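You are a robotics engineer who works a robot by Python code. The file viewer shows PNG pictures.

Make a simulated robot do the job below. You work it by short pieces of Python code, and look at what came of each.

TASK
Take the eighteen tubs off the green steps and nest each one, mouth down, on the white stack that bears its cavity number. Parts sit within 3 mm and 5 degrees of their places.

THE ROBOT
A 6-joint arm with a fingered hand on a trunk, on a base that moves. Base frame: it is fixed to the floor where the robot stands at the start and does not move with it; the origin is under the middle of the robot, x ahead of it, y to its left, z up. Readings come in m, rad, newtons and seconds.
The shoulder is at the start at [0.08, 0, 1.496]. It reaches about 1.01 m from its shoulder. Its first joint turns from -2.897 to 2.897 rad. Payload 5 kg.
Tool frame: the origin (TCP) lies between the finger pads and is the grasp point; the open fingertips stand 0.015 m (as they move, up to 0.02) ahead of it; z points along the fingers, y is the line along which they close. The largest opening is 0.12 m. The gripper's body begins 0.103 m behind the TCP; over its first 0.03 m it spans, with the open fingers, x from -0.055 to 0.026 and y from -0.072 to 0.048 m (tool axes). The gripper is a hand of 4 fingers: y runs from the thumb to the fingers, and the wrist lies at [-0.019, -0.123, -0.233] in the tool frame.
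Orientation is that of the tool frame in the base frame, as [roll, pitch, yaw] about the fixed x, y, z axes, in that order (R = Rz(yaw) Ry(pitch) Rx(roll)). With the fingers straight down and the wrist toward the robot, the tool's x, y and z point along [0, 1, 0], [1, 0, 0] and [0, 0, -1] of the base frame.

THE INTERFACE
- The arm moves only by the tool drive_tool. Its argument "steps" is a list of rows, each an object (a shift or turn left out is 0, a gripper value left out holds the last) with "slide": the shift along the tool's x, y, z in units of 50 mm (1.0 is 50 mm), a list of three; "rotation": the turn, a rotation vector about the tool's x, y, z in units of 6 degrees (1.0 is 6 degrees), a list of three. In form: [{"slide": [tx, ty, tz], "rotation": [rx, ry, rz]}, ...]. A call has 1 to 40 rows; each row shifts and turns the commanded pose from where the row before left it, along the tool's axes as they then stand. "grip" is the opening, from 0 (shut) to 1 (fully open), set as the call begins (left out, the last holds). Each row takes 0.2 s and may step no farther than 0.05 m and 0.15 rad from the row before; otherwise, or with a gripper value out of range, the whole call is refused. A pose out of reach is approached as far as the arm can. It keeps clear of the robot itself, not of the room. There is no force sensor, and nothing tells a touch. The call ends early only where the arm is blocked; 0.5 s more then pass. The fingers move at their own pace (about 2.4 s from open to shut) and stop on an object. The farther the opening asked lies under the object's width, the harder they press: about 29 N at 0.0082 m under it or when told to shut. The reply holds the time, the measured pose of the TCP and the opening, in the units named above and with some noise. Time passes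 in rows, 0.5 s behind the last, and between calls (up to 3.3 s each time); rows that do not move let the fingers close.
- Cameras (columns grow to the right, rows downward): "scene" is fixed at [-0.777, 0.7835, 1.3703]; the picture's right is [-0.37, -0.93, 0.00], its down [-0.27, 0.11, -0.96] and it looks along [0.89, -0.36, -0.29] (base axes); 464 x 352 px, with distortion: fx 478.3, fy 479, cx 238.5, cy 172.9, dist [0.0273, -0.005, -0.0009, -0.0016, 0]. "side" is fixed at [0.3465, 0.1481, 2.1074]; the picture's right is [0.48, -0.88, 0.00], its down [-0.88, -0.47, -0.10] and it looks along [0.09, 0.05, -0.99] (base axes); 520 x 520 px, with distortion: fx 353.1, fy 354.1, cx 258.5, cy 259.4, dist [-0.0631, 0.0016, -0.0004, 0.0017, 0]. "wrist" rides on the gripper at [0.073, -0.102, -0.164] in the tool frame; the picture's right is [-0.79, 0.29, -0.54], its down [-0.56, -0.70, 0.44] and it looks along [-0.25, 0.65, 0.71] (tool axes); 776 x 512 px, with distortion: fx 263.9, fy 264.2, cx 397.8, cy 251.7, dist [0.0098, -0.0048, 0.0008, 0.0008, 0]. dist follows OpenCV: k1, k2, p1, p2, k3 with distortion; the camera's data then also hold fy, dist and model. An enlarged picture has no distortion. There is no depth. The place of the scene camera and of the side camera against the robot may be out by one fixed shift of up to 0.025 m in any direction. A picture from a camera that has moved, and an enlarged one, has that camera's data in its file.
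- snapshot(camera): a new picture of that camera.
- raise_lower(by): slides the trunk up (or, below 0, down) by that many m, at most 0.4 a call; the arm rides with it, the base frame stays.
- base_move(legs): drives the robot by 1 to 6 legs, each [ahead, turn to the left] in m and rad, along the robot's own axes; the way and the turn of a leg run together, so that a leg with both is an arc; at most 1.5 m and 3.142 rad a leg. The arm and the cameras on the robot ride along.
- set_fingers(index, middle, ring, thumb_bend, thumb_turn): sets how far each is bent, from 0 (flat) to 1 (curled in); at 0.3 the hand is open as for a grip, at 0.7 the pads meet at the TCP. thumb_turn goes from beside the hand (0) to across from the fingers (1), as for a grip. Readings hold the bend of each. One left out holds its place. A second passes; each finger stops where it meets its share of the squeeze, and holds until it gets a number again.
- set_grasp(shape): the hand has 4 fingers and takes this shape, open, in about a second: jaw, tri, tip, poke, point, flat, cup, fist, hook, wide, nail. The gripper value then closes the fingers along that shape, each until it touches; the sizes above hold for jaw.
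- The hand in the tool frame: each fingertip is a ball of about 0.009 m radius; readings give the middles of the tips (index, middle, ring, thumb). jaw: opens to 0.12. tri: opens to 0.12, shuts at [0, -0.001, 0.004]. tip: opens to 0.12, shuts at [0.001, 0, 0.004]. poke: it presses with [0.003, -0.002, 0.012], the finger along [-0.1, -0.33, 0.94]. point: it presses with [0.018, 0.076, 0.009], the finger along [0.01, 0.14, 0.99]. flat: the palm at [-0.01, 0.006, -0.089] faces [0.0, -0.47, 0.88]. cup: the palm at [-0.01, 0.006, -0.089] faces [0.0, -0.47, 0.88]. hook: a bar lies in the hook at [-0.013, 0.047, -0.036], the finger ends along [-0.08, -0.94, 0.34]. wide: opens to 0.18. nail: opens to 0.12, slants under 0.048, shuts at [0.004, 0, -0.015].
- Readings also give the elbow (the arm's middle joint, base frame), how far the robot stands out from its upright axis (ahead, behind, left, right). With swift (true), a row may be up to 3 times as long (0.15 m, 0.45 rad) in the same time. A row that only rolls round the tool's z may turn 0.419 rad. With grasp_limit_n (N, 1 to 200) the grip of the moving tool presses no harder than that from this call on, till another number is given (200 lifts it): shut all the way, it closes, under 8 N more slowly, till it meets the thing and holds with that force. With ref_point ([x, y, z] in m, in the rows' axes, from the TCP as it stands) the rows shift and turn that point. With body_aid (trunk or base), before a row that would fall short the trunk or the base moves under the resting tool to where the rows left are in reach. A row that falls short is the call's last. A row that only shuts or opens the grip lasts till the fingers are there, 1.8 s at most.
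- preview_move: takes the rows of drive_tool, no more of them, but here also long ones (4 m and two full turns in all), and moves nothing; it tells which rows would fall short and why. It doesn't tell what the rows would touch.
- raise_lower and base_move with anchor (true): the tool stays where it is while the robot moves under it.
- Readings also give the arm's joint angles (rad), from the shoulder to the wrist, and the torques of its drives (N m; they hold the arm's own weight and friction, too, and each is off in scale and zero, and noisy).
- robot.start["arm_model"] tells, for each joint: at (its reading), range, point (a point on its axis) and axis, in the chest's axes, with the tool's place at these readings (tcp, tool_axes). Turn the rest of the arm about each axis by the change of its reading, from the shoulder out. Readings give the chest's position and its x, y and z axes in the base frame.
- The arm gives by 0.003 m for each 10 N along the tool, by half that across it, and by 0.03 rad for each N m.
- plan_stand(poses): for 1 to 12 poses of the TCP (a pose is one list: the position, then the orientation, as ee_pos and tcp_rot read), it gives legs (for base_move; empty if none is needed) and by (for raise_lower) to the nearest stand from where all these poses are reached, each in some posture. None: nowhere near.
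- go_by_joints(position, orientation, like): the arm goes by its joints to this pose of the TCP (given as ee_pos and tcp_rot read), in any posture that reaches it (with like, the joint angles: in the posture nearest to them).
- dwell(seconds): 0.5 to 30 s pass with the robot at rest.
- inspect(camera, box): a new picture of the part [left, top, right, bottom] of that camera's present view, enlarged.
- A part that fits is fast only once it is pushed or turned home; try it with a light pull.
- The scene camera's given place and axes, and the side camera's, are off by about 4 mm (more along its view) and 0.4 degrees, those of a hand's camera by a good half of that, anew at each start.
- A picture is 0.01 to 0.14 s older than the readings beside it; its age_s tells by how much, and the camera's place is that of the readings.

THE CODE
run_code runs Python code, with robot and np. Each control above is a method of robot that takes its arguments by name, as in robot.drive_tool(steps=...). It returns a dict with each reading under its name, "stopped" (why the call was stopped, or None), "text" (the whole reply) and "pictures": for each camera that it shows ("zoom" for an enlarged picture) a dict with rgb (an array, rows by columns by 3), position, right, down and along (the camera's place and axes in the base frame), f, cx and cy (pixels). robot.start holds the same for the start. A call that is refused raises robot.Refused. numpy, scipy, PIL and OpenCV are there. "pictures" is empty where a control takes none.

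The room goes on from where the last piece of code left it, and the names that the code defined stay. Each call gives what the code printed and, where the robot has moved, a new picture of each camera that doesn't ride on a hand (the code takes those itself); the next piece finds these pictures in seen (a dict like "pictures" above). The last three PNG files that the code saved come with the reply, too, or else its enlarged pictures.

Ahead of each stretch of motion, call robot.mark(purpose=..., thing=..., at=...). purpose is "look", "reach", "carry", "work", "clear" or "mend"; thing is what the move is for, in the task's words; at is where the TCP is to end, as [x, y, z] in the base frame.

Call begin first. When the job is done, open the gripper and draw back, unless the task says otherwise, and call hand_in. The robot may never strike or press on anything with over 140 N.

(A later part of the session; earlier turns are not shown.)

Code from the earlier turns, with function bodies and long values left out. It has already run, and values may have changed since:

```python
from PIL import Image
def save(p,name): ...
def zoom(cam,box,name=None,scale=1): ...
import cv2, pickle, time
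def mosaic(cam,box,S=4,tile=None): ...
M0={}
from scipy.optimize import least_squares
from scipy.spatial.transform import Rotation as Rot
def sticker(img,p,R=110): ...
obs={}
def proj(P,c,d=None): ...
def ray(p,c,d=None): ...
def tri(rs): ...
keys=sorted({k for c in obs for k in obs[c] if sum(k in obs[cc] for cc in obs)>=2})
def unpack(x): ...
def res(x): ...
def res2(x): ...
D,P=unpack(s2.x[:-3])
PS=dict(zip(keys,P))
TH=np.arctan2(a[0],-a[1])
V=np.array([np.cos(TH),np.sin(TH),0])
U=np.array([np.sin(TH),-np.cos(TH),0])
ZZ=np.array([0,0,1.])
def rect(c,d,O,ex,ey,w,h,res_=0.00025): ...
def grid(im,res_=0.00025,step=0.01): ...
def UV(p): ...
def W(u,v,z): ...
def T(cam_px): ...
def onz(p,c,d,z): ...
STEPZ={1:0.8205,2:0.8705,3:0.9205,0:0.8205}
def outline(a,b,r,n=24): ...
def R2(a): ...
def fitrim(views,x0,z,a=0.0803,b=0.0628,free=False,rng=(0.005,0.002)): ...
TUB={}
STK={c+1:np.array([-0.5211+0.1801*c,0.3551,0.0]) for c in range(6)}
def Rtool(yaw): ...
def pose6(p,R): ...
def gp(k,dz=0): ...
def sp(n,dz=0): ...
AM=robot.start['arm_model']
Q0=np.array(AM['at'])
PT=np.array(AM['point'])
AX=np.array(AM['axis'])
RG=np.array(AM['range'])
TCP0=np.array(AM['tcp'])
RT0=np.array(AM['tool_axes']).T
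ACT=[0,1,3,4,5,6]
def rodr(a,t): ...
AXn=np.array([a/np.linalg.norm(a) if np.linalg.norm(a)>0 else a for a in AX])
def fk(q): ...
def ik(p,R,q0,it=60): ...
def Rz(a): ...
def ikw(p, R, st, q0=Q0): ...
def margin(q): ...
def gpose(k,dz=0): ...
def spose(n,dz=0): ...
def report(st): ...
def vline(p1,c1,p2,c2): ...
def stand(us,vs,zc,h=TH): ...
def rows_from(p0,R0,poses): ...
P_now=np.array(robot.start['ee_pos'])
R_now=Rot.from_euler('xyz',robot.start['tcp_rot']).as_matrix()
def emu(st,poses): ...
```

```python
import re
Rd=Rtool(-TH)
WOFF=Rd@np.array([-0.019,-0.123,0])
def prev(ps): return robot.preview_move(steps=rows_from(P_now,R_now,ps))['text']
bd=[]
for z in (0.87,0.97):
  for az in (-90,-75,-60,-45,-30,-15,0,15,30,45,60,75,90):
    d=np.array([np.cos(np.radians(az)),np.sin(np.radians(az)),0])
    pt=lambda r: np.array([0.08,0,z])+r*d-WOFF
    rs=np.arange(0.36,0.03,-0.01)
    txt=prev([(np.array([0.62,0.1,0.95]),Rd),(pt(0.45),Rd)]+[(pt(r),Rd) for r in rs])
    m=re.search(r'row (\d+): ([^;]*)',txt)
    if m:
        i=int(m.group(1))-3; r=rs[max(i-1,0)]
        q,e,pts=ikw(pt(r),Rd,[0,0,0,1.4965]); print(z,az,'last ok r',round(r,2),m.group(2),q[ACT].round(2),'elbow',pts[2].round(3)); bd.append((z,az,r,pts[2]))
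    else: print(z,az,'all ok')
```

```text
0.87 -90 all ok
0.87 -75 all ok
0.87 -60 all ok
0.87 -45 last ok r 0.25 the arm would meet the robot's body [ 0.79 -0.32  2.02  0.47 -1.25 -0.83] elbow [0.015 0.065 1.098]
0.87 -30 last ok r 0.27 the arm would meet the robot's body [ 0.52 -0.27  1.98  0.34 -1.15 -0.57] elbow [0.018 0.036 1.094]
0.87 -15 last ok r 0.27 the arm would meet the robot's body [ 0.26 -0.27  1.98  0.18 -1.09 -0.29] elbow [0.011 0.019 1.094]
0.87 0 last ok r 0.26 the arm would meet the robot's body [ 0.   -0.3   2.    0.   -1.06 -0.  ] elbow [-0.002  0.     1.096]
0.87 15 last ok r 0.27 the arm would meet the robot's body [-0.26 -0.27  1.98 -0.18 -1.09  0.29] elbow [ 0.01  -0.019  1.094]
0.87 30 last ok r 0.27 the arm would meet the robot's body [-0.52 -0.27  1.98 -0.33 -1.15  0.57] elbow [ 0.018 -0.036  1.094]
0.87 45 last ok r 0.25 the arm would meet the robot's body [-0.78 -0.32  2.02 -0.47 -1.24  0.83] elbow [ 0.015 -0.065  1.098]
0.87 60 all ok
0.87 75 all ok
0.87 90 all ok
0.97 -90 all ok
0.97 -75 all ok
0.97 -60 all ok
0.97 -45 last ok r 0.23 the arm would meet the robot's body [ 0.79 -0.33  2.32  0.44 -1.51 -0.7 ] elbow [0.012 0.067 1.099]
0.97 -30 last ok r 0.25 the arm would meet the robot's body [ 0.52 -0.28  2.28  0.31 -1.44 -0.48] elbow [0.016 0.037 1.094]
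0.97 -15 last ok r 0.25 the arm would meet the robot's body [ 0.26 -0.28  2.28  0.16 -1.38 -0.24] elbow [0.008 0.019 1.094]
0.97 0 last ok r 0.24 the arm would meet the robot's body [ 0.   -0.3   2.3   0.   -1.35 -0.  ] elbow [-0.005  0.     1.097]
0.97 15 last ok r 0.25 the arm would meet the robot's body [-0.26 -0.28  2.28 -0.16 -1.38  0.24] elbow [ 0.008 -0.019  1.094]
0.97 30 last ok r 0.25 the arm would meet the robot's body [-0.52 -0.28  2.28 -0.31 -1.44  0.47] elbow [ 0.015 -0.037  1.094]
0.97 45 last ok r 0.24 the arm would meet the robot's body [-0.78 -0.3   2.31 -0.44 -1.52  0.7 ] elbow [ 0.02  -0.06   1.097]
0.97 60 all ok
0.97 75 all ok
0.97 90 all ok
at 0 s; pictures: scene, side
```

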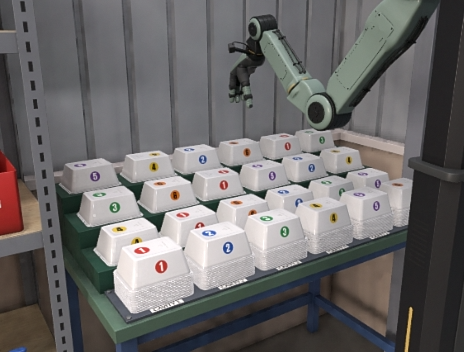

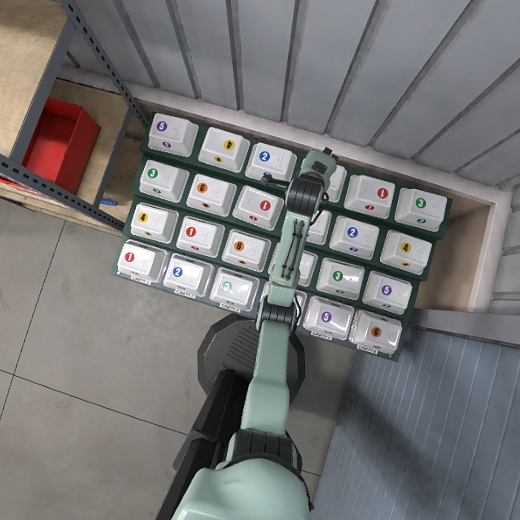

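```python
for z in (0.88,0.97):
  for az in (-57,-54,-51,-48,48,51,54,57):
    d=np.array([np.cos(np.radians(az)),np.sin(np.radians(az)),0])
    pt=lambda r: np.array([0.08,0,z])+r*d-WOFF
    rs=np.arange(0.33,0.07,-0.01)
    txt=prev([(np.array([0.62,0.1,0.95]),Rd),(pt(0.45),Rd)]+[(pt(r),Rd) for r in rs])
    m=re.search(r'row (\d+): ([^;]*)',txt)
    print(z,az,(round(rs[max(int(m.group(1))-4,0)],2),m.group(2)) if m else 'ok')
for sg in (1,-1):
  for rr in (0.14,0.3,0.45):
    Ry_=Rz(sg*0.65)@Rd; wo=Ry_@np.array([-0.019,-0.123,0])
    azs=np.arange(70,165,5)
    pt=lambda az,r: np.array([0.08,0,0.96])+r*np.array([np.cos(np.radians(az)),np.sin(np.radians(az)),0])-wo
    txt=prev([(np.array([0.62,0.1,0.95]),Rd),(pt(sg*35,0.45),Ry_),(pt(sg*70,0.45),Ry_)]+[(pt(sg*a,rr),Ry_) for a in azs])
    m=re.search(r'row (\d+): ([^;]*)',txt)
    print(sg,rr,(azs[max(int(m.group(1))-5,0)],m.group(2)) if m else 'ok')
```

```text
0.88 -57 (np.float64(0.22), "the arm would meet the robot's body")
0.88 -54 (np.float64(0.23), "the arm would meet the robot's body")
0.88 -51 (np.float64(0.24), "the arm would meet the robot's body")
0.88 -48 (np.float64(0.24), "the arm would meet the robot's body")
0.88 48 (np.float64(0.25), "the arm would meet the robot's body")
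0.88 51 (np.float64(0.24), "the arm would meet the robot's body")
0.88 54 (np.float64(0.23), "the arm would meet the robot's body")
0.88 57 (np.float64(0.22), "the arm would meet the robot's body")
0.97 -57 (np.float64(0.2), "the arm would meet the robot's body")
0.97 -54 (np.float64(0.21), "the arm would meet the robot's body")
0.97 -51 (np.float64(0.22), "the arm would meet the robot's body")
0.97 -48 (np.float64(0.23), "the arm would meet the robot's body")
0.97 48 (np.float64(0.23), "the arm would meet the robot's body")
0.97 51 (np.float64(0.23), "the arm would meet the robot's body")
0.97 54 (np.float64(0.22), "the arm would meet the robot's body")
0.97 57 (np.float64(0.21), "the arm would meet the robot's body")
1 0.14 (np.int64(135), "the arm would meet the robot's body")
1 0.3 (np.int64(120), "the arm would meet the robot's body")
1 0.45 (np.int64(120), "the arm would meet the robot's body")
-1 0.14 (np.int64(135), "the arm would meet the robot's body")
-1 0.3 (np.int64(125), "the arm would meet the robot's body")
-1 0.45 (np.int64(120), "the arm would meet the robot's body")
at 0 s; pictures: scene, side
```

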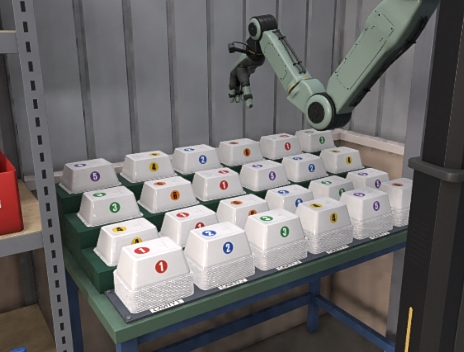

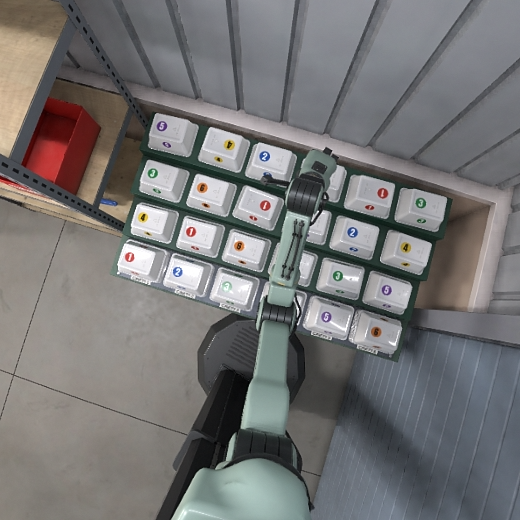

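```python
from scipy.spatial.transform import Slerp
HT=0.067
ON=set(TUB); CNT={n:0 for n in STK}
def rr_dist(l,a,b,r):
    q=np.abs(l)-[a-r,b-r]
    return np.linalg.norm(np.maximum(q,0),axis=-1)+np.minimum(q.max(-1),0)-r
def d_tub(Pq,t,z0):
    l=(Pq[:,:2]-t[:2])@R2(t[2]); h=Pq[:,2]-z0
    dt=rr_dist(l,0.060,0.0425,0.010)
    side=(dt-0.25*(HT-h))*0.97
    body=np.maximum(side,h-HT)
    body=np.where((dt>0)&(h>HT+0.25*dt),np.hypot(dt,h-HT),body)
    dr=rr_dist(l,0.0801,0.063,0.014); hr=h-0.004
    rim=np.hypot(np.maximum(dr,0),np.maximum(hr,0))+np.minimum(np.maximum(dr,hr),0)
    return np.minimum(body,rim)
def d_step(Pq,r_):
    a=0.28+0.15*r_-Pq[:,1]; b=Pq[:,2]-STEPZ[r_]
    return np.hypot(np.maximum(a,0),np.maximum(b,0))+np.minimum(np.maximum(a,b),0)
def clearance(Pq,rad=0,skip=()):
    o={}
    for k in ON:
        if k not in skip: o[k]=(d_tub(Pq,TUB[k],STEPZ[k[0]])-rad).min()
    for n in STK:
        if n not in skip: o[n]=(d_tub(Pq,STK[n],0.8205+0.004*CNT[n])-rad).min()
    for r_ in (1,2,3):
        if 'step%d'%r_ not in skip: o['step%d'%r_]=(d_step(Pq,r_)-rad).min()
    k=min(o,key=o.get); return round(float(o[k]),4),k
RIM=outline(0.0801,0.063,0.006,12)[0]
def rim_pts(path,gz):   # path rows: u,v,z,yaw of the TCP ; gz TCP height over the rim
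    return np.vstack([np.c_[RIM@R2(p[3]).T+p[:2],np.full(len(RIM),p[2]-gz)] for p in path])
def tip_pts(path,w):
    y=w/2+0.009
    L=np.array([[-0.008,y,-0.007],[0.014,y,-0.007],[0.036,y,-0.002],[0,-y,-0.005]])
    return np.vstack([np.c_[L[:,:2]@R2(p[3]).T+p[:2],p[2]+L[:,2]] for p in path])
def fillet(pts,rads):
    pts=[np.array(p,float) for p in pts]; out=[pts[0]]
    for i in range(1,len(pts)-1):
        a,b,c=pts[i-1],pts[i],pts[i+1]
        la,lc=np.linalg.norm(a-b),np.linalg.norm(c-b)
        ra,rc=rads[i-1] if np.ndim(rads[i-1]) else (rads[i-1],)*2
        ra=min(ra,la*(1 if i==1 else 0.5)); rc=min(rc,lc*(1 if i==len(pts)-2 else 0.5))
        s_=b+(a-b)*ra/la; e=b+(c-b)*rc/lc
        for t in np.linspace(0,1,30): out.append((1-t)**2*s_+2*t*(1-t)*b+t*t*e)
    out.append(pts[-1]); out=np.array(out)
    S=np.r_[0,np.cumsum(np.linalg.norm(np.diff(out,axis=0),axis=1))]
    ss=np.linspace(0,S[-1],max(int(S[-1]/0.001),5))
    return np.stack([np.interp(ss,S,out[:,k]) for k in range(3)],1)
def timed(path,vmax=0.24,a0=0.45,a1=0.22,alat=0.5):
    ds=np.linalg.norm(path[1]-path[0]); S=np.arange(len(path))*ds
    d1=np.gradient(path,ds,axis=0); kap=np.linalg.norm(np.gradient(d1,ds,axis=0),axis=1)
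    v=np.minimum(vmax,np.sqrt(alat/np.maximum(kap,1e-3))); v=np.maximum(v,0.07); v[0]=v[-1]=0
    for i in range(1,len(v)): v[i]=min(v[i],np.sqrt(v[i-1]**2+2*a0*ds))
    for i in range(len(v)-2,-1,-1): v[i]=min(v[i],np.sqrt(v[i+1]**2+2*(a1 if S[-1]-S[i]<0.05 else a0)*ds))
    t=np.r_[0,np.cumsum(2*ds/(v[1:]+v[:-1]))]; n=int(np.ceil(t[-1]/0.2))
    si=np.interp(np.linspace(0,t[-1],n+1),t,S)
    return np.stack([np.interp(si,S,path[:,k]) for k in range(3)],1)
def with_yaw(pp,y0,y1):
    hs=np.r_[0,np.cumsum(np.linalg.norm(np.diff(pp[:,:2],axis=0),axis=1))]
    f=hs/hs[-1] if hs[-1]>0.02 else np.linspace(0,1,len(pp))
    f=f*f*(3-2*f)
    return np.c_[pp,y0+(y1-y0)*f]
def dense(pp,n=8):
    return np.vstack([np.linspace(pp[i],pp[i+1],n,endpoint=False) for i in range(len(pp)-1)]+[pp[-1:]])
def toposes(pp): return [(W(*p[:3]),Rtool(p[3])) for p in pp]
LAST=robot.start
def meas(r=None):
    r=r or LAST
    p=np.array(r['ee_pos']); R=Rot.from_euler('xyz',r['tcp_rot']).as_matrix()
    return p,R
def meas4(r=None):
    p,R=meas(r); return np.r_[UV(p),np.arctan2(R[1,1],R[0,1])-TH]
CMD=meas()
LOG=[]
def drive(pp,**kw):
    global CMD,LAST
    ps=toposes(pp); rows=rows_from(*CMD,ps)
    r=robot.drive_tool(steps=rows,**kw); LAST=r; CMD=ps[-1]; LOG.append(r['text'])
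    p,R=meas(r)
    print('t',r['time_s'],'rows',len(rows),'stopped',r['stopped'],'err mm',(UV(p-CMD[0])*1000).round(1),'rot err deg',np.degrees(Rot.from_matrix(CMD[1].T@R).as_rotvec()).round(2),'grip',r['grip_width'],'chest z',r['chest position'][2])
    return r
GZ=HT-0.008
def g4(k): t=TUB[k]; return np.array([t[0],t[1],STEPZ[k[0]]+GZ,t[2]])
c0=meas4(); G=g4((3,3)); print(c0,G)
pp=with_yaw(timed(fillet([c0[:3],G[:3]+[0,0,0.075],G[:3]+[0,0,0.03]],[0.05])),c0[3],G[3])
print(pp.round(3)); print(clearance(tip_pts(dense(pp),0.106),0.009))
print(robot.preview_move(steps=rows_from(*CMD,toposes(pp[1:])))['text'])
```

```text
[-0.03168456  0.71405001  1.1499     -0.20207577] [ 0.0220027   0.80470925  0.9795     -0.00800256]
[[-0.032  0.714  1.15  -0.202]
 [-0.029  0.719  1.144 -0.2  ]
 [-0.019  0.735  1.128 -0.175]
 [-0.004  0.761  1.1   -0.099]
 [ 0.011  0.787  1.071 -0.028]
 [ 0.019  0.799  1.045 -0.01 ]
 [ 0.021  0.804  1.026 -0.008]
 [ 0.022  0.805  1.014 -0.008]
 [ 0.022  0.805  1.01  -0.008]]
(0.0156, (3, 3))
every row is in reach
fingertips at the last pose, as now bent (base frame): [[0.858, 0.16, 1.005], [0.863, 0.139, 1.004], [0.867, 0.117, 1.009], [0.725, 0.126, 1.007]]
at 0 s; pictures: scene, side
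```

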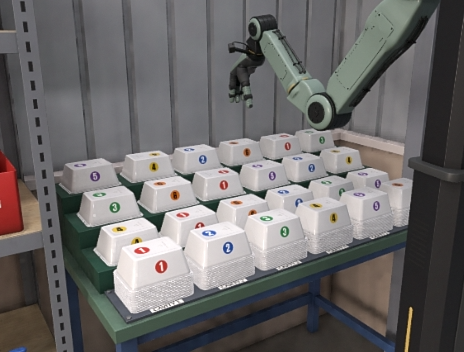

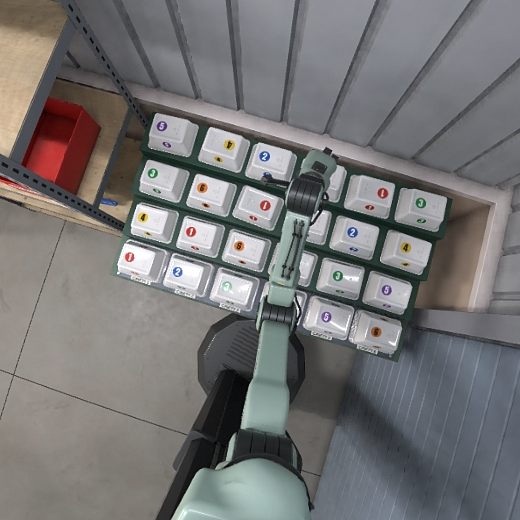

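```python
pp=with_yaw(timed(fillet([c0[:3],G[:3]+[0,0,0.075],G[:3]],[0.05])),c0[3],G[3])
print(clearance(tip_pts(dense(pp),0.108),0.009))
robot.mark(purpose='reach',thing='tub 6 on the top green step',at=list(map(float,W(*G[:3]))))
r=drive(pp[1:],grip=0.9)
print(r['text'])
def wshot():
    return robot.snapshot(camera='wrist')['pictures']['wrist']
w=wshot(); save(w,'a.png')
M1={'wrist':mosaic('wrist',[150,150,560,512],3)}; save(M1['wrist'],'b.png')
zs=zoom('scene',[195,110,290,182],'c.png',2)
```

```text
(0.0072, (3, 3))
t 2.2 rows 9 stopped None err mm [ 0.3 -0.4 -0.8] rot err deg [ 0.09  0.23 -0.11] grip 0.1066 chest z 1.4965
time_s: 2.2
ee_pos: [0.7925, 0.1389, 0.9787]
tcp_rot: [-3.14, -0.004, 1.766]
grip_width: 0.1066
shape: jaw
bend: [0.34, 0.34, 0.34, 0.35, 0.98]
fingertips: [[0.0083, 0.0628, 0.0042], [-0.0139, 0.0636, 0.0053], [-0.0356, 0.064, -0.0003], [-0.0002, -0.064, 0.0029]]
joint angles: [-0.159, 0.6, 0.0, 1.168, 0.028, -1.124, -0.04]
joint torques: [1.64, 25.4, 0.63, 11.64, 0.7, 1.86, 0.0]
elbow: [0.3374, 0.0383, 1.1814]
joints allow a turn about the tool's z of: [1.396, -1.047]
trunk travel left (down, up): [-0.775, 0.065]
robot x, y, heading: [-0.0011, -0.0004, -0.002]
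stands out: [0.886, 0.296, 0.338, 0.338]
chest position: [-0.0006, 0.0004, 1.4965]
chest axes: [[1.0, 0.0, -0.0001], [0.0, 1.0, 0.0], [0.0001, 0.0, 1.0]]
at 2 s; pictures: scene, side, a.png, b.png, c.png
```

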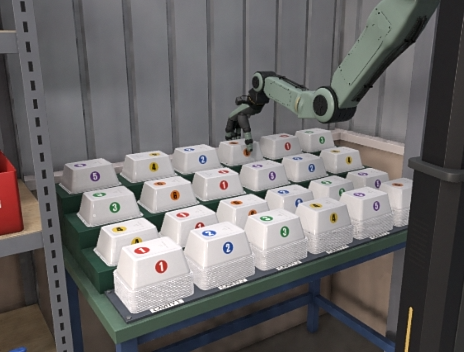

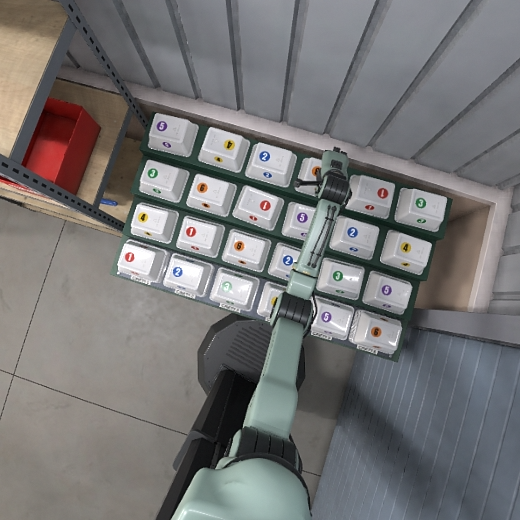

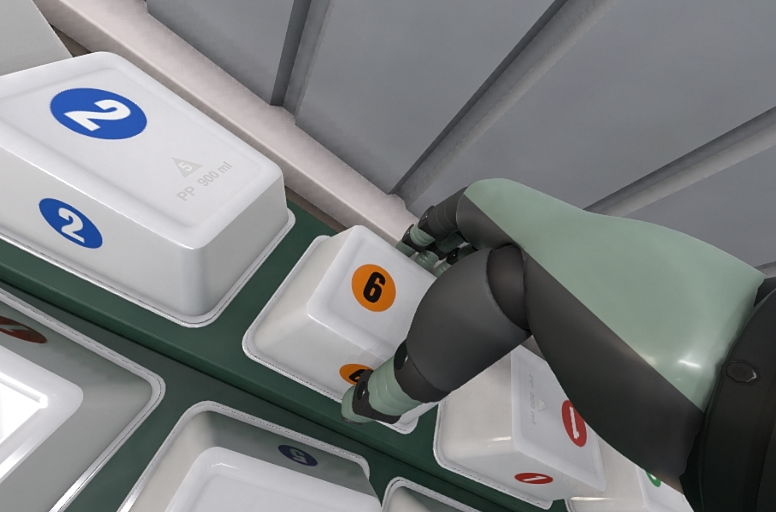

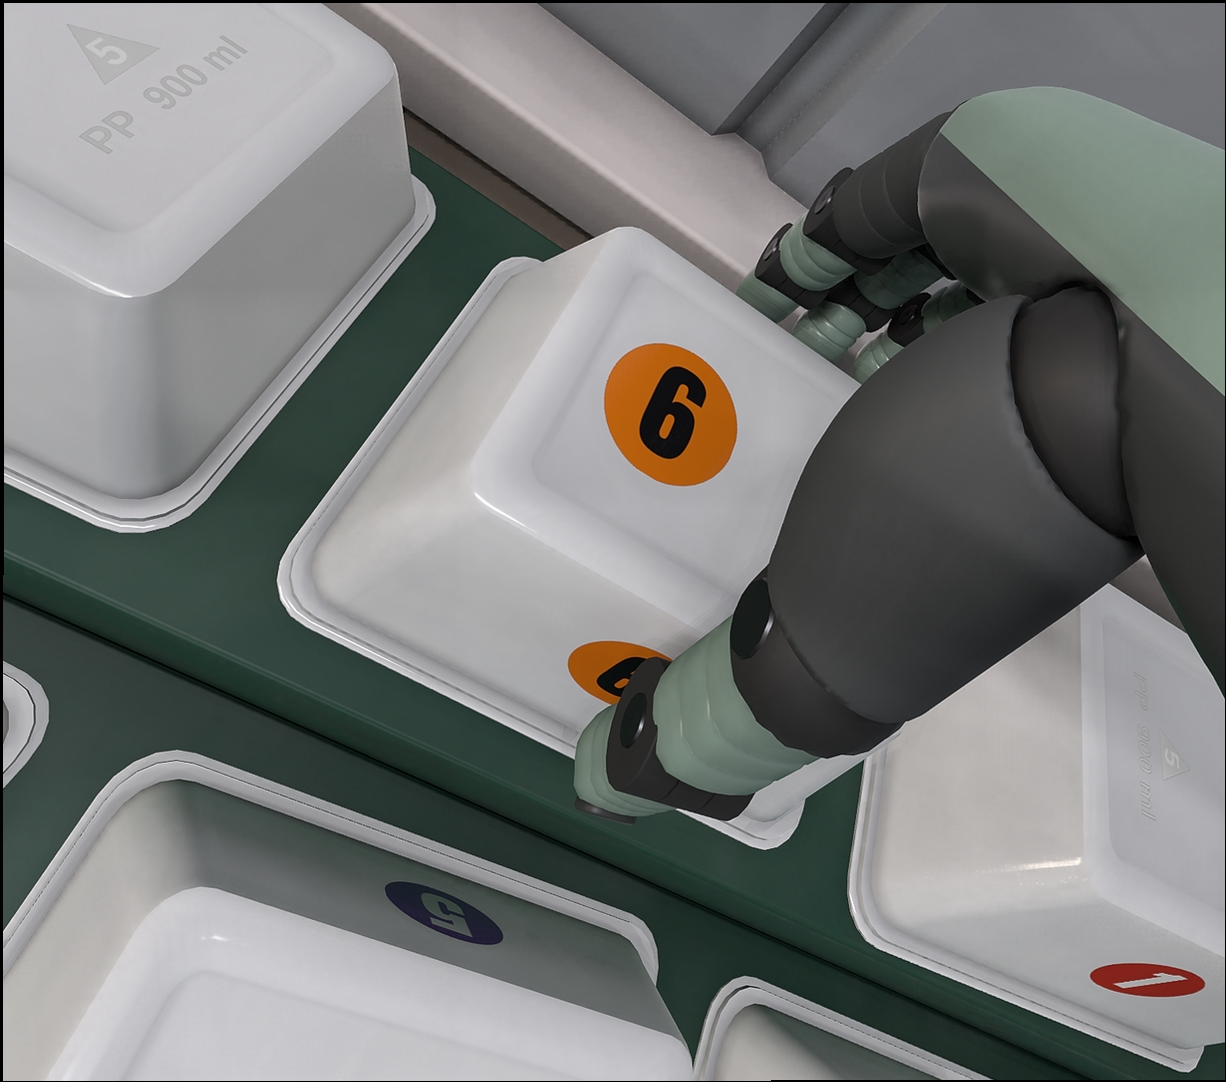

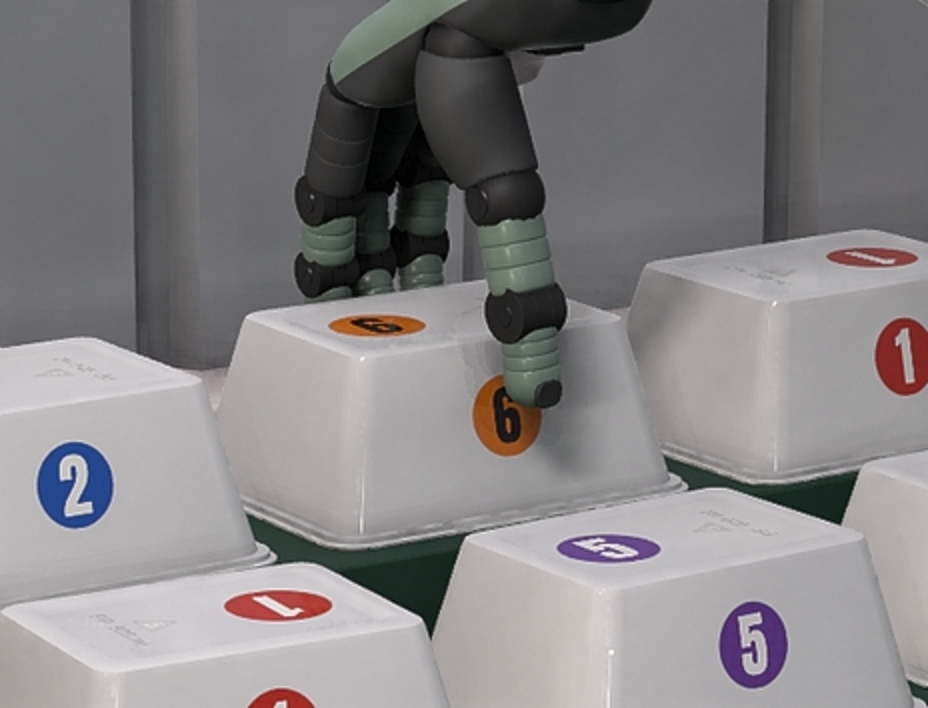

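```python
def tips_w(r=None):
    r=r or LAST; p,R=meas(r); return p+np.array(r['fingertips'])@R.T
def overlay(c,d,name,scale=2,pts=None,extra=None):
    im=cv2.resize(np.ascontiguousarray(c['rgb']).astype(np.uint8),None,fx=scale,fy=scale,interpolation=cv2.INTER_CUBIC)
    for t in (tips_w() if pts is None else pts):
        q=(proj(t,c,d)+0.5)*scale-0.5; dist=(t-c['position'])@c['along']
        cv2.circle(im,tuple(int(round(a)) for a in q),int(round(0.009/dist*c['f']*scale)),(255,0,0),1,cv2.LINE_AA)
    if extra is not None:
        for t in extra:
            q=(proj(t,c,d)+0.5)*scale-0.5; cv2.circle(im,tuple(int(round(a)) for a in q),1,(0,255,255),-1)
    Image.fromarray(im).save(name)
zs=zoom('scene',[222,120,270,160])
overlay(zs,D['scene'],'a.png',2)
overlay(M1['wrist'],D['wrist'],'b.png',1)
c,e,_=sticker(M1['wrist']['rgb'],(670,414),120)
print('top sticker',c,proj(PS[(3,3,'t')],M1['wrist'],D['wrist']),proj(PS[(3,3,'t')],M1['wrist']))
c,e,_=sticker(M1['wrist']['rgb'],(1147,980),120)
print('side sticker',c,proj(PS[(3,4,'s')],M1['wrist'],D['wrist']))
p,R=meas(); cw=M1['wrist']
print('cam in tool',R.T@(cw['position']-p),np.array([cw['right'],cw['down'],cw['along']])@R)
p,R=meas(robot.start); cw=M0['wrist']
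print('cam in tool',R.T@(cw['position']-p),np.array([cw['right'],cw['down'],cw['along']])@R)
```

```text
top sticker [670.1940918  414.14706421] [670.36749138 404.96789575] [672.16206115 407.37156539]
side sticker [1147.1237793   979.49609375] [1143.48214052  971.80225288]
cam in tool [ 0.07346447 -0.10298933 -0.16364363] [[-0.78900557  0.28806347 -0.54261982]
 [-0.56069317 -0.69889108  0.44417443]
 [-0.25123886  0.6546706   0.712959  ]]
cam in tool [ 0.07241883 -0.10205429 -0.16293955] [[-0.78947009  0.2887078  -0.5416712 ]
 [-0.56045693 -0.69889071  0.44431428]
 [-0.25027936  0.65432255  0.71361234]]
at 2 s; pictures: a.png, b.png
```

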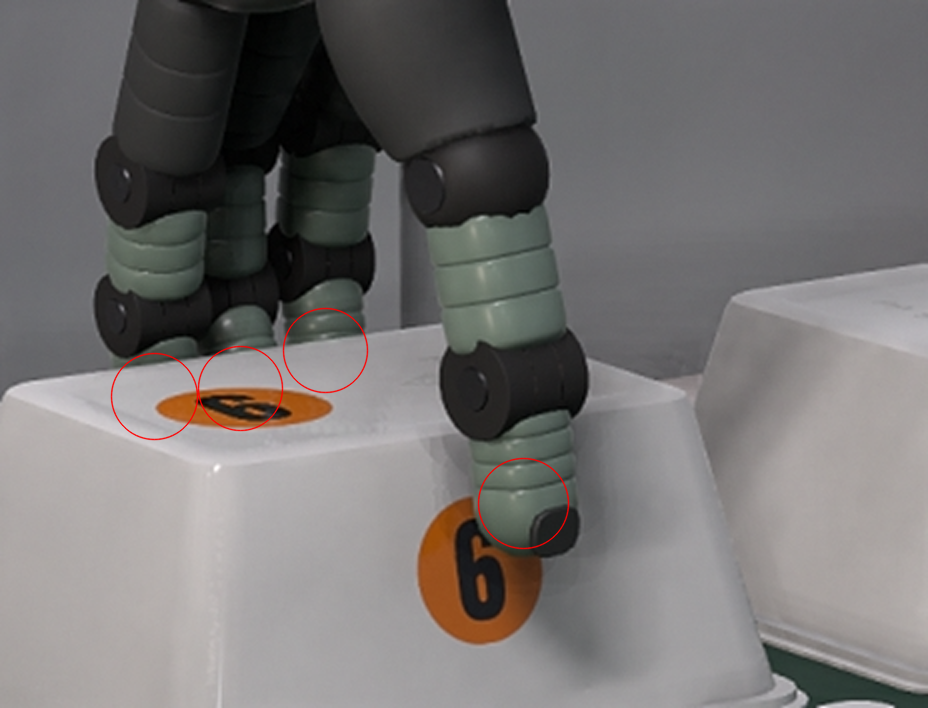

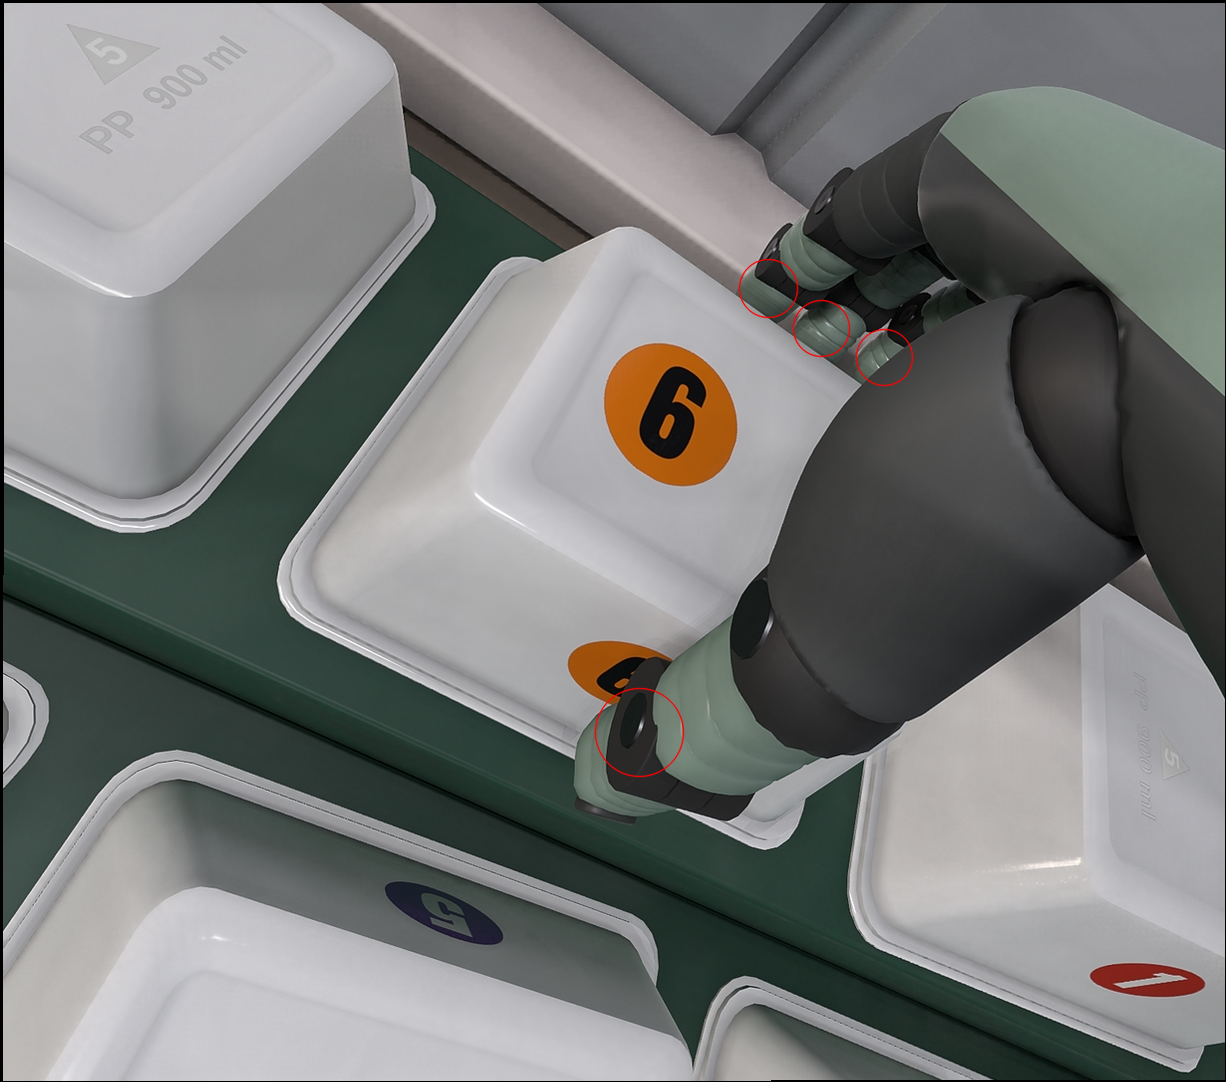

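```python
M1['full']=mosaic('wrist',[20,60,640,512],3)
cw=M1['full']; save(cw,'a.png')
o2={}
for k in [(3,2,'t'),(3,2,'s'),(3,3,'t'),(3,4,'s')]:
    p=proj(PS[k],cw,D['wrist']); c,e,cont=sticker(cw['rgb'],p+[0,8],200 if k[1]==2 else 120); o2[k]=(c,e,cont); print(k,p.round(1),c.round(1),np.round(e[1]))
print([robot.snapshot(camera='wrist')['pictures']['wrist']['position'] for _ in range(3)])
zt=zoom('wrist',[320,340,440,440],'b.png',1.5)
zf=zoom('wrist',[380,200,470,290],'c.png',1.5)
```

```text
(3, 2, 't') [265.2 162.1] [254.7 169.8] [144. 302.]
(3, 2, 's') [180.4 492.5] [173.2 497.9] [ 88. 229.]
(3, 3, 't') [1082.5  683.5] [1082.3  692.6] [123. 150.]
(3, 4, 's') [1555.6 1250.4] [1559.2 1258.1] [ 32. 114.]
[array([0.6776, 0.1904, 1.1428]), array([0.6776, 0.1904, 1.1428]), array([0.6776, 0.1904, 1.1428])]
at 2 s; pictures: a.png, b.png, c.png
```

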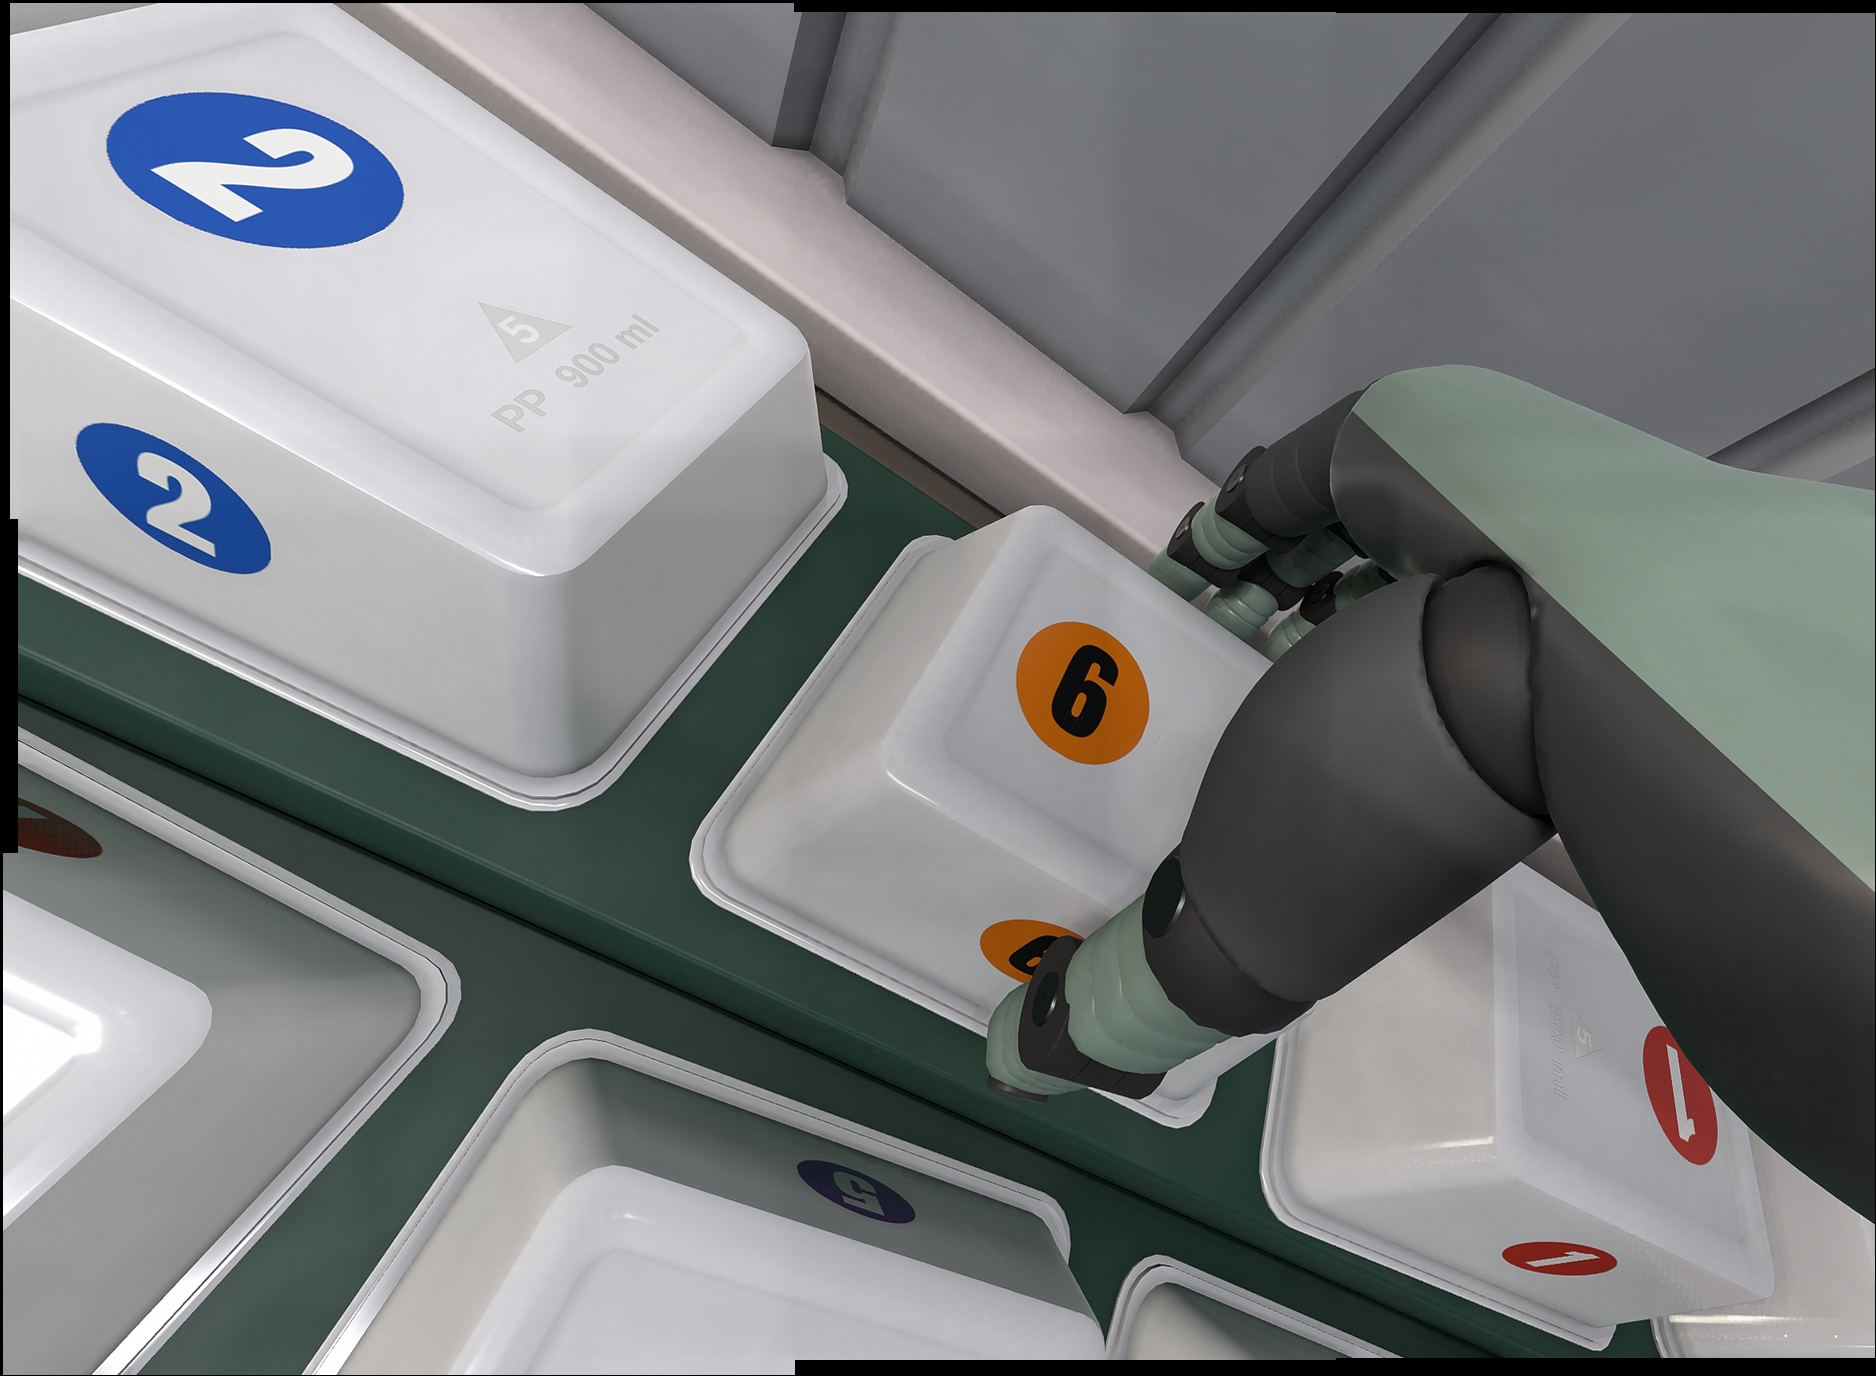

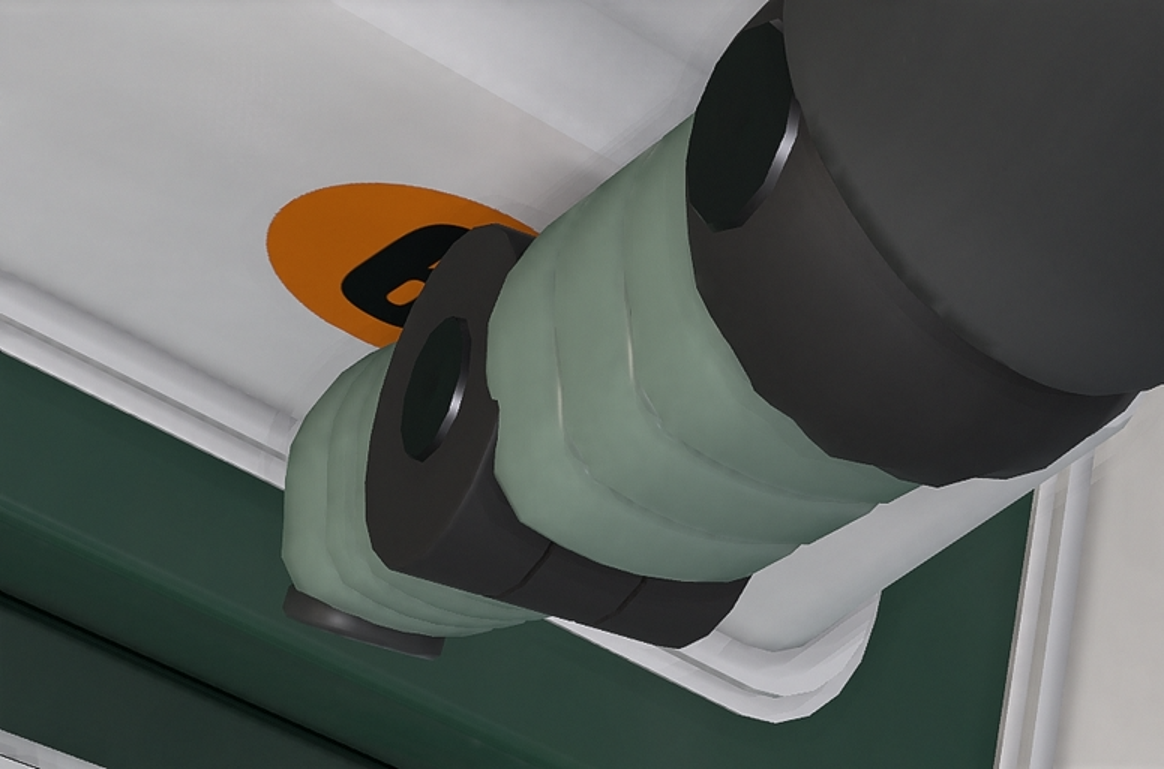

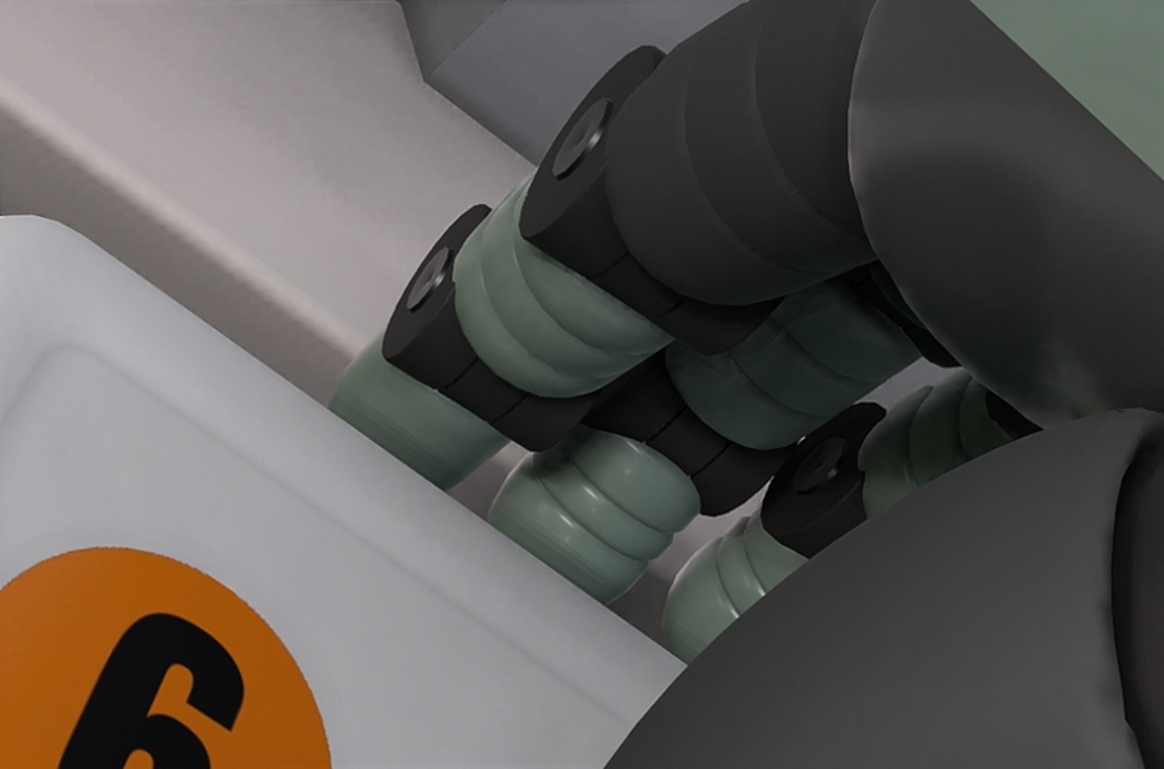

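```python
def bias(k,c):
    P_=PS[k]; t=np.linspace(0,2*np.pi,100)[:,None]
    if k[2]=='t': C=P_+0.018*(np.cos(t)*U+np.sin(t)*V)
    else: C=P_+0.015*(np.cos(t)*U+np.sin(t)*(0.97*ZZ+0.243*V))
    return np.array(cv2.fitEllipse(proj(C,c).astype(np.float32))[0])-proj(P_,c)
WV=[(M0['wrist'],{k:v-bias(k,M0['wrist']) for k,v in obs['wrist'].items()},meas(robot.start)[1]),
    (cw,{k:v[0]-bias(k,cw) for k,v in o2.items()},meas()[1])]
tip0=tips_w(robot.start); tip1=tips_w()
def wd(m,nz,R):  # mount error (tool frame) + per-view noise -> world delta
    return np.r_[R@m[:3]+nz[:3],R@m[3:]+nz[3:]]
def res3(x):
    sh=x[:3]; ds=x[3:9].copy(); dc=x[9:15].copy(); m=x[15:21]; nz=x[21:33].reshape(2,6); z0,dz,dss=x[33:36]; P=x[36:].reshape(-1,3)
    out=[sh/0.015,ds[:3]/0.003,ds[3:]/0.005,dc[:3]/0.003,dc[3:]/0.005,m[:3]/0.0017,m[3:]/0.0028,(nz/np.array([0.0004]*3+[0.001]*3)).ravel()]
    ds[:3]+=sh; dc[:3]+=sh
    for c,d in (('side',ds),('scene',dc)):
        ii=[i for i,k in enumerate(keys) if k in obs[c]]
        out.append(((proj(P[ii],M0[c],d)-np.array([obs[c][keys[i]] for i in ii]))/0.4).ravel())
    for (c,o,R),n_ in zip(WV,nz):
        ii=[i for i,k in enumerate(keys) if k in o]
        out.append(((proj(P[ii],c,wd(m,n_,R))-np.array([o[keys[i]] for i in ii]))/0.8).ravel())
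    zz=np.array([z0+dz*max(k[0]-1,0)-(dss if k[2]=='s' else 0) for k in keys])
    out.append((P[:,2]-zz)/0.0002)
    out.append((proj(tip1[3],zs,dc)-np.array([523,509])/2)/2.5)
    out.append((proj(tip1[2],zs,dc)[:1]-np.array([324])/2)/2.5)
    out.append(((proj(tip0[:2],M0['wrist'],wd(m,nz[0],WV[0][2]))-np.array([[1249,475],[1304,514]]))/3).ravel())
    return np.concatenate(out)
x0=np.r_[np.zeros(33),0.886,0.05,0.027,P.ravel()]
s3=least_squares(res3,x0,loss='soft_l1',x_scale=0.001); x=s3.x
print(s3.cost,'shift',x[:3].round(4),'mount',x[15:21].round(4),'noise',x[21:33].round(4),x[33:36])
print(res3(x)[-7:].round(1))
P3=x[36:].reshape(-1,3)
dP=np.array([UV(a-b) for a,b in zip(P3,P)])*1000
for k,d_ in zip(keys,dP):
    if k[2]=='t' and k[1] in (0,2,5): print(k,d_.round(1))
cov=np.linalg.inv(s3.jac.T@s3.jac); i=36+3*keys.index((3,3,'t')); print('sigma mm',np.sqrt(np.diag(cov)[i:i+3])*1000)
```

```text
11.22867412254222 shift [-0.0086 -0.0071  0.0084] mount [ 0.0005  0.0037 -0.0004  0.0023 -0.0038  0.003 ] noise [-0.0003 -0.      0.     -0.0005  0.0007 -0.0004  0.0005  0.0001 -0.
  0.0002 -0.0003  0.0001] [0.88716957 0.04985447 0.02707893]
[ 0.6 -0.   0.5 -0.3 -0.5 -0.5 -1.6]
(0, 0, 't') [1.2 3.2 0.9]
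(0, 2, 't') [0.9 2.9 1. ]
(0, 5, 't') [0.4 2.6 0.9]
(1, 0, 't') [1.3 3.1 0.8]
(1, 2, 't') [1.  2.8 0.8]
(1, 5, 't') [0.5 2.5 0.9]
(2, 0, 't') [1.4 3.  0.7]
(2, 2, 't') [1.1 2.9 0.7]
(2, 5, 't') [0.7 2.4 0.7]
(3, 0, 't') [1.5 2.9 0.5]
(3, 2, 't') [1.2 2.7 0.6]
(3, 5, 't') [0.7 2.4 0.5]
sigma mm [1.56322981 0.75310534 1.03564439]
at 2 s; pictures: none, as the robot has not moved
```

```python
D={'side':x[3:9].copy(),'scene':x[9:15].copy()}; D['side'][:3]+=x[:3]; D['scene'][:3]+=x[:3]; MOUNT=x[15:21].copy()
A_=np.array([np.r_[1,UV(p)[:2]] for p in P]); cf=np.linalg.lstsq(A_,dP/1000,rcond=None)[0]
for dct in (TUB,STK):
    for k in dct: dct[k]=dct[k]+np.r_[(np.r_[1,dct[k][:2]]@cf)[:2],0]
STEPZ={k:v+0.0007 for k,v in STEPZ.items()}
PS=dict(zip(keys,P3))
G=g4((3,3)); print(G)
def wcam(c,r=None): return wd(MOUNT,np.zeros(6),meas(r)[1])
def look_st(cam,Pw,half=22,Rpx=None):
    base=robot.start['pictures'][cam]
    if cam=='wrist':
        base=robot.snapshot(camera='wrist')['pictures']['wrist']; d=wcam(base)
    else: d=D[cam]
    H,W_=base['rgb'].shape[:2]; q=proj(Pw,base,d)
    hx=max(half,W_/12); hy=hx*H/W_
    l=int(np.clip(q[0]-hx,0,W_-2*hx-1)); t=int(np.clip(q[1]-hy,0,H-2*hy-1))
    z=zoom(cam,[l,t,int(l+2*hx),int(t+2*hy)])
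    dist=(Pw-z['position'])@z['along']; q=proj(Pw,z,d)
    c,e,_=sticker(np.asarray(z['rgb']),q,int(0.033/dist*z['f']))
    return c,z,d,e
def top_st(Pw,cams=('scene','wrist')):
    rs=[]
    for cam in cams:
        c,z,d,e=look_st(cam,Pw)
        t=np.linspace(0,2*np.pi,100)[:,None]; C=Pw+0.018*(np.cos(t)*U+np.sin(t)*V)
        b=np.array(cv2.fitEllipse(proj(C,z,d).astype(np.float32))[0])-proj(Pw,z,d)
        rs.append(ray(c-b,z,d))
    return tri(rs),rs
st0,_=top_st(PS[(3,3,'t')]); print('sticker before',UV(st0).round(4),UV(PS[(3,3,'t')]).round(4))
r=drive(np.array([G,G]),grip=0.0,grasp_limit_n=8)
print(r['text'])
st1,_=top_st(PS[(3,3,'t')]); print('sticker after',UV(st1).round(4))
zoom('wrist',[200,150,520,460],'a.png',1.5); zs=zoom('scene',[205,115,280,172],'b.png',2)
```

```text
[ 0.02297805  0.80717209  0.9802     -0.00800256]
sticker before [-0.0021  0.8067  0.987 ] [-0.002   0.8071  0.9869]
t 3.1 rows 2 stopped None err mm [ 0.5 -0.7 -0. ] rot err deg [ 0.09  0.23 -0.11] grip 0.0859 chest z 1.4965
time_s: 3.1
ee_pos: [0.7949, 0.1382, 0.9802]
tcp_rot: [-3.14, -0.004, 1.766]
grip_width: 0.0859
shape: jaw
bend: [0.42, 0.41, 0.41, 0.41, 0.99]
fingertips: [[0.0084, 0.0515, 0.0036], [-0.014, 0.0528, 0.0045], [-0.0361, 0.0532, 0.0007], [0.0, -0.0559, 0.0026]]
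joint angles: [-0.157, 0.609, 0.0, 1.159, 0.03, -1.122, -0.042]
joint torques: [1.38, 25.36, -0.01, 10.92, 0.57, 1.68, 0.0]
elbow: [0.3426, 0.043, 1.1819]
joints allow a turn about the tool's z of: [1.222, -1.047]
trunk travel left (down, up): [-0.775, 0.065]
robot x, y, heading: [-0.0011, -0.0004, -0.002]
stands out: [0.885, 0.296, 0.338, 0.338]
chest position: [-0.0008, 0.0005, 1.4965]
chest axes: [[1.0, 0.0, 0.0], [0.0, 1.0, 0.0], [0.0, 0.0, 1.0]]
sticker after [-0.0014  0.8032  0.9869]
at 3 s; pictures: scene, side, a.png, b.png
```

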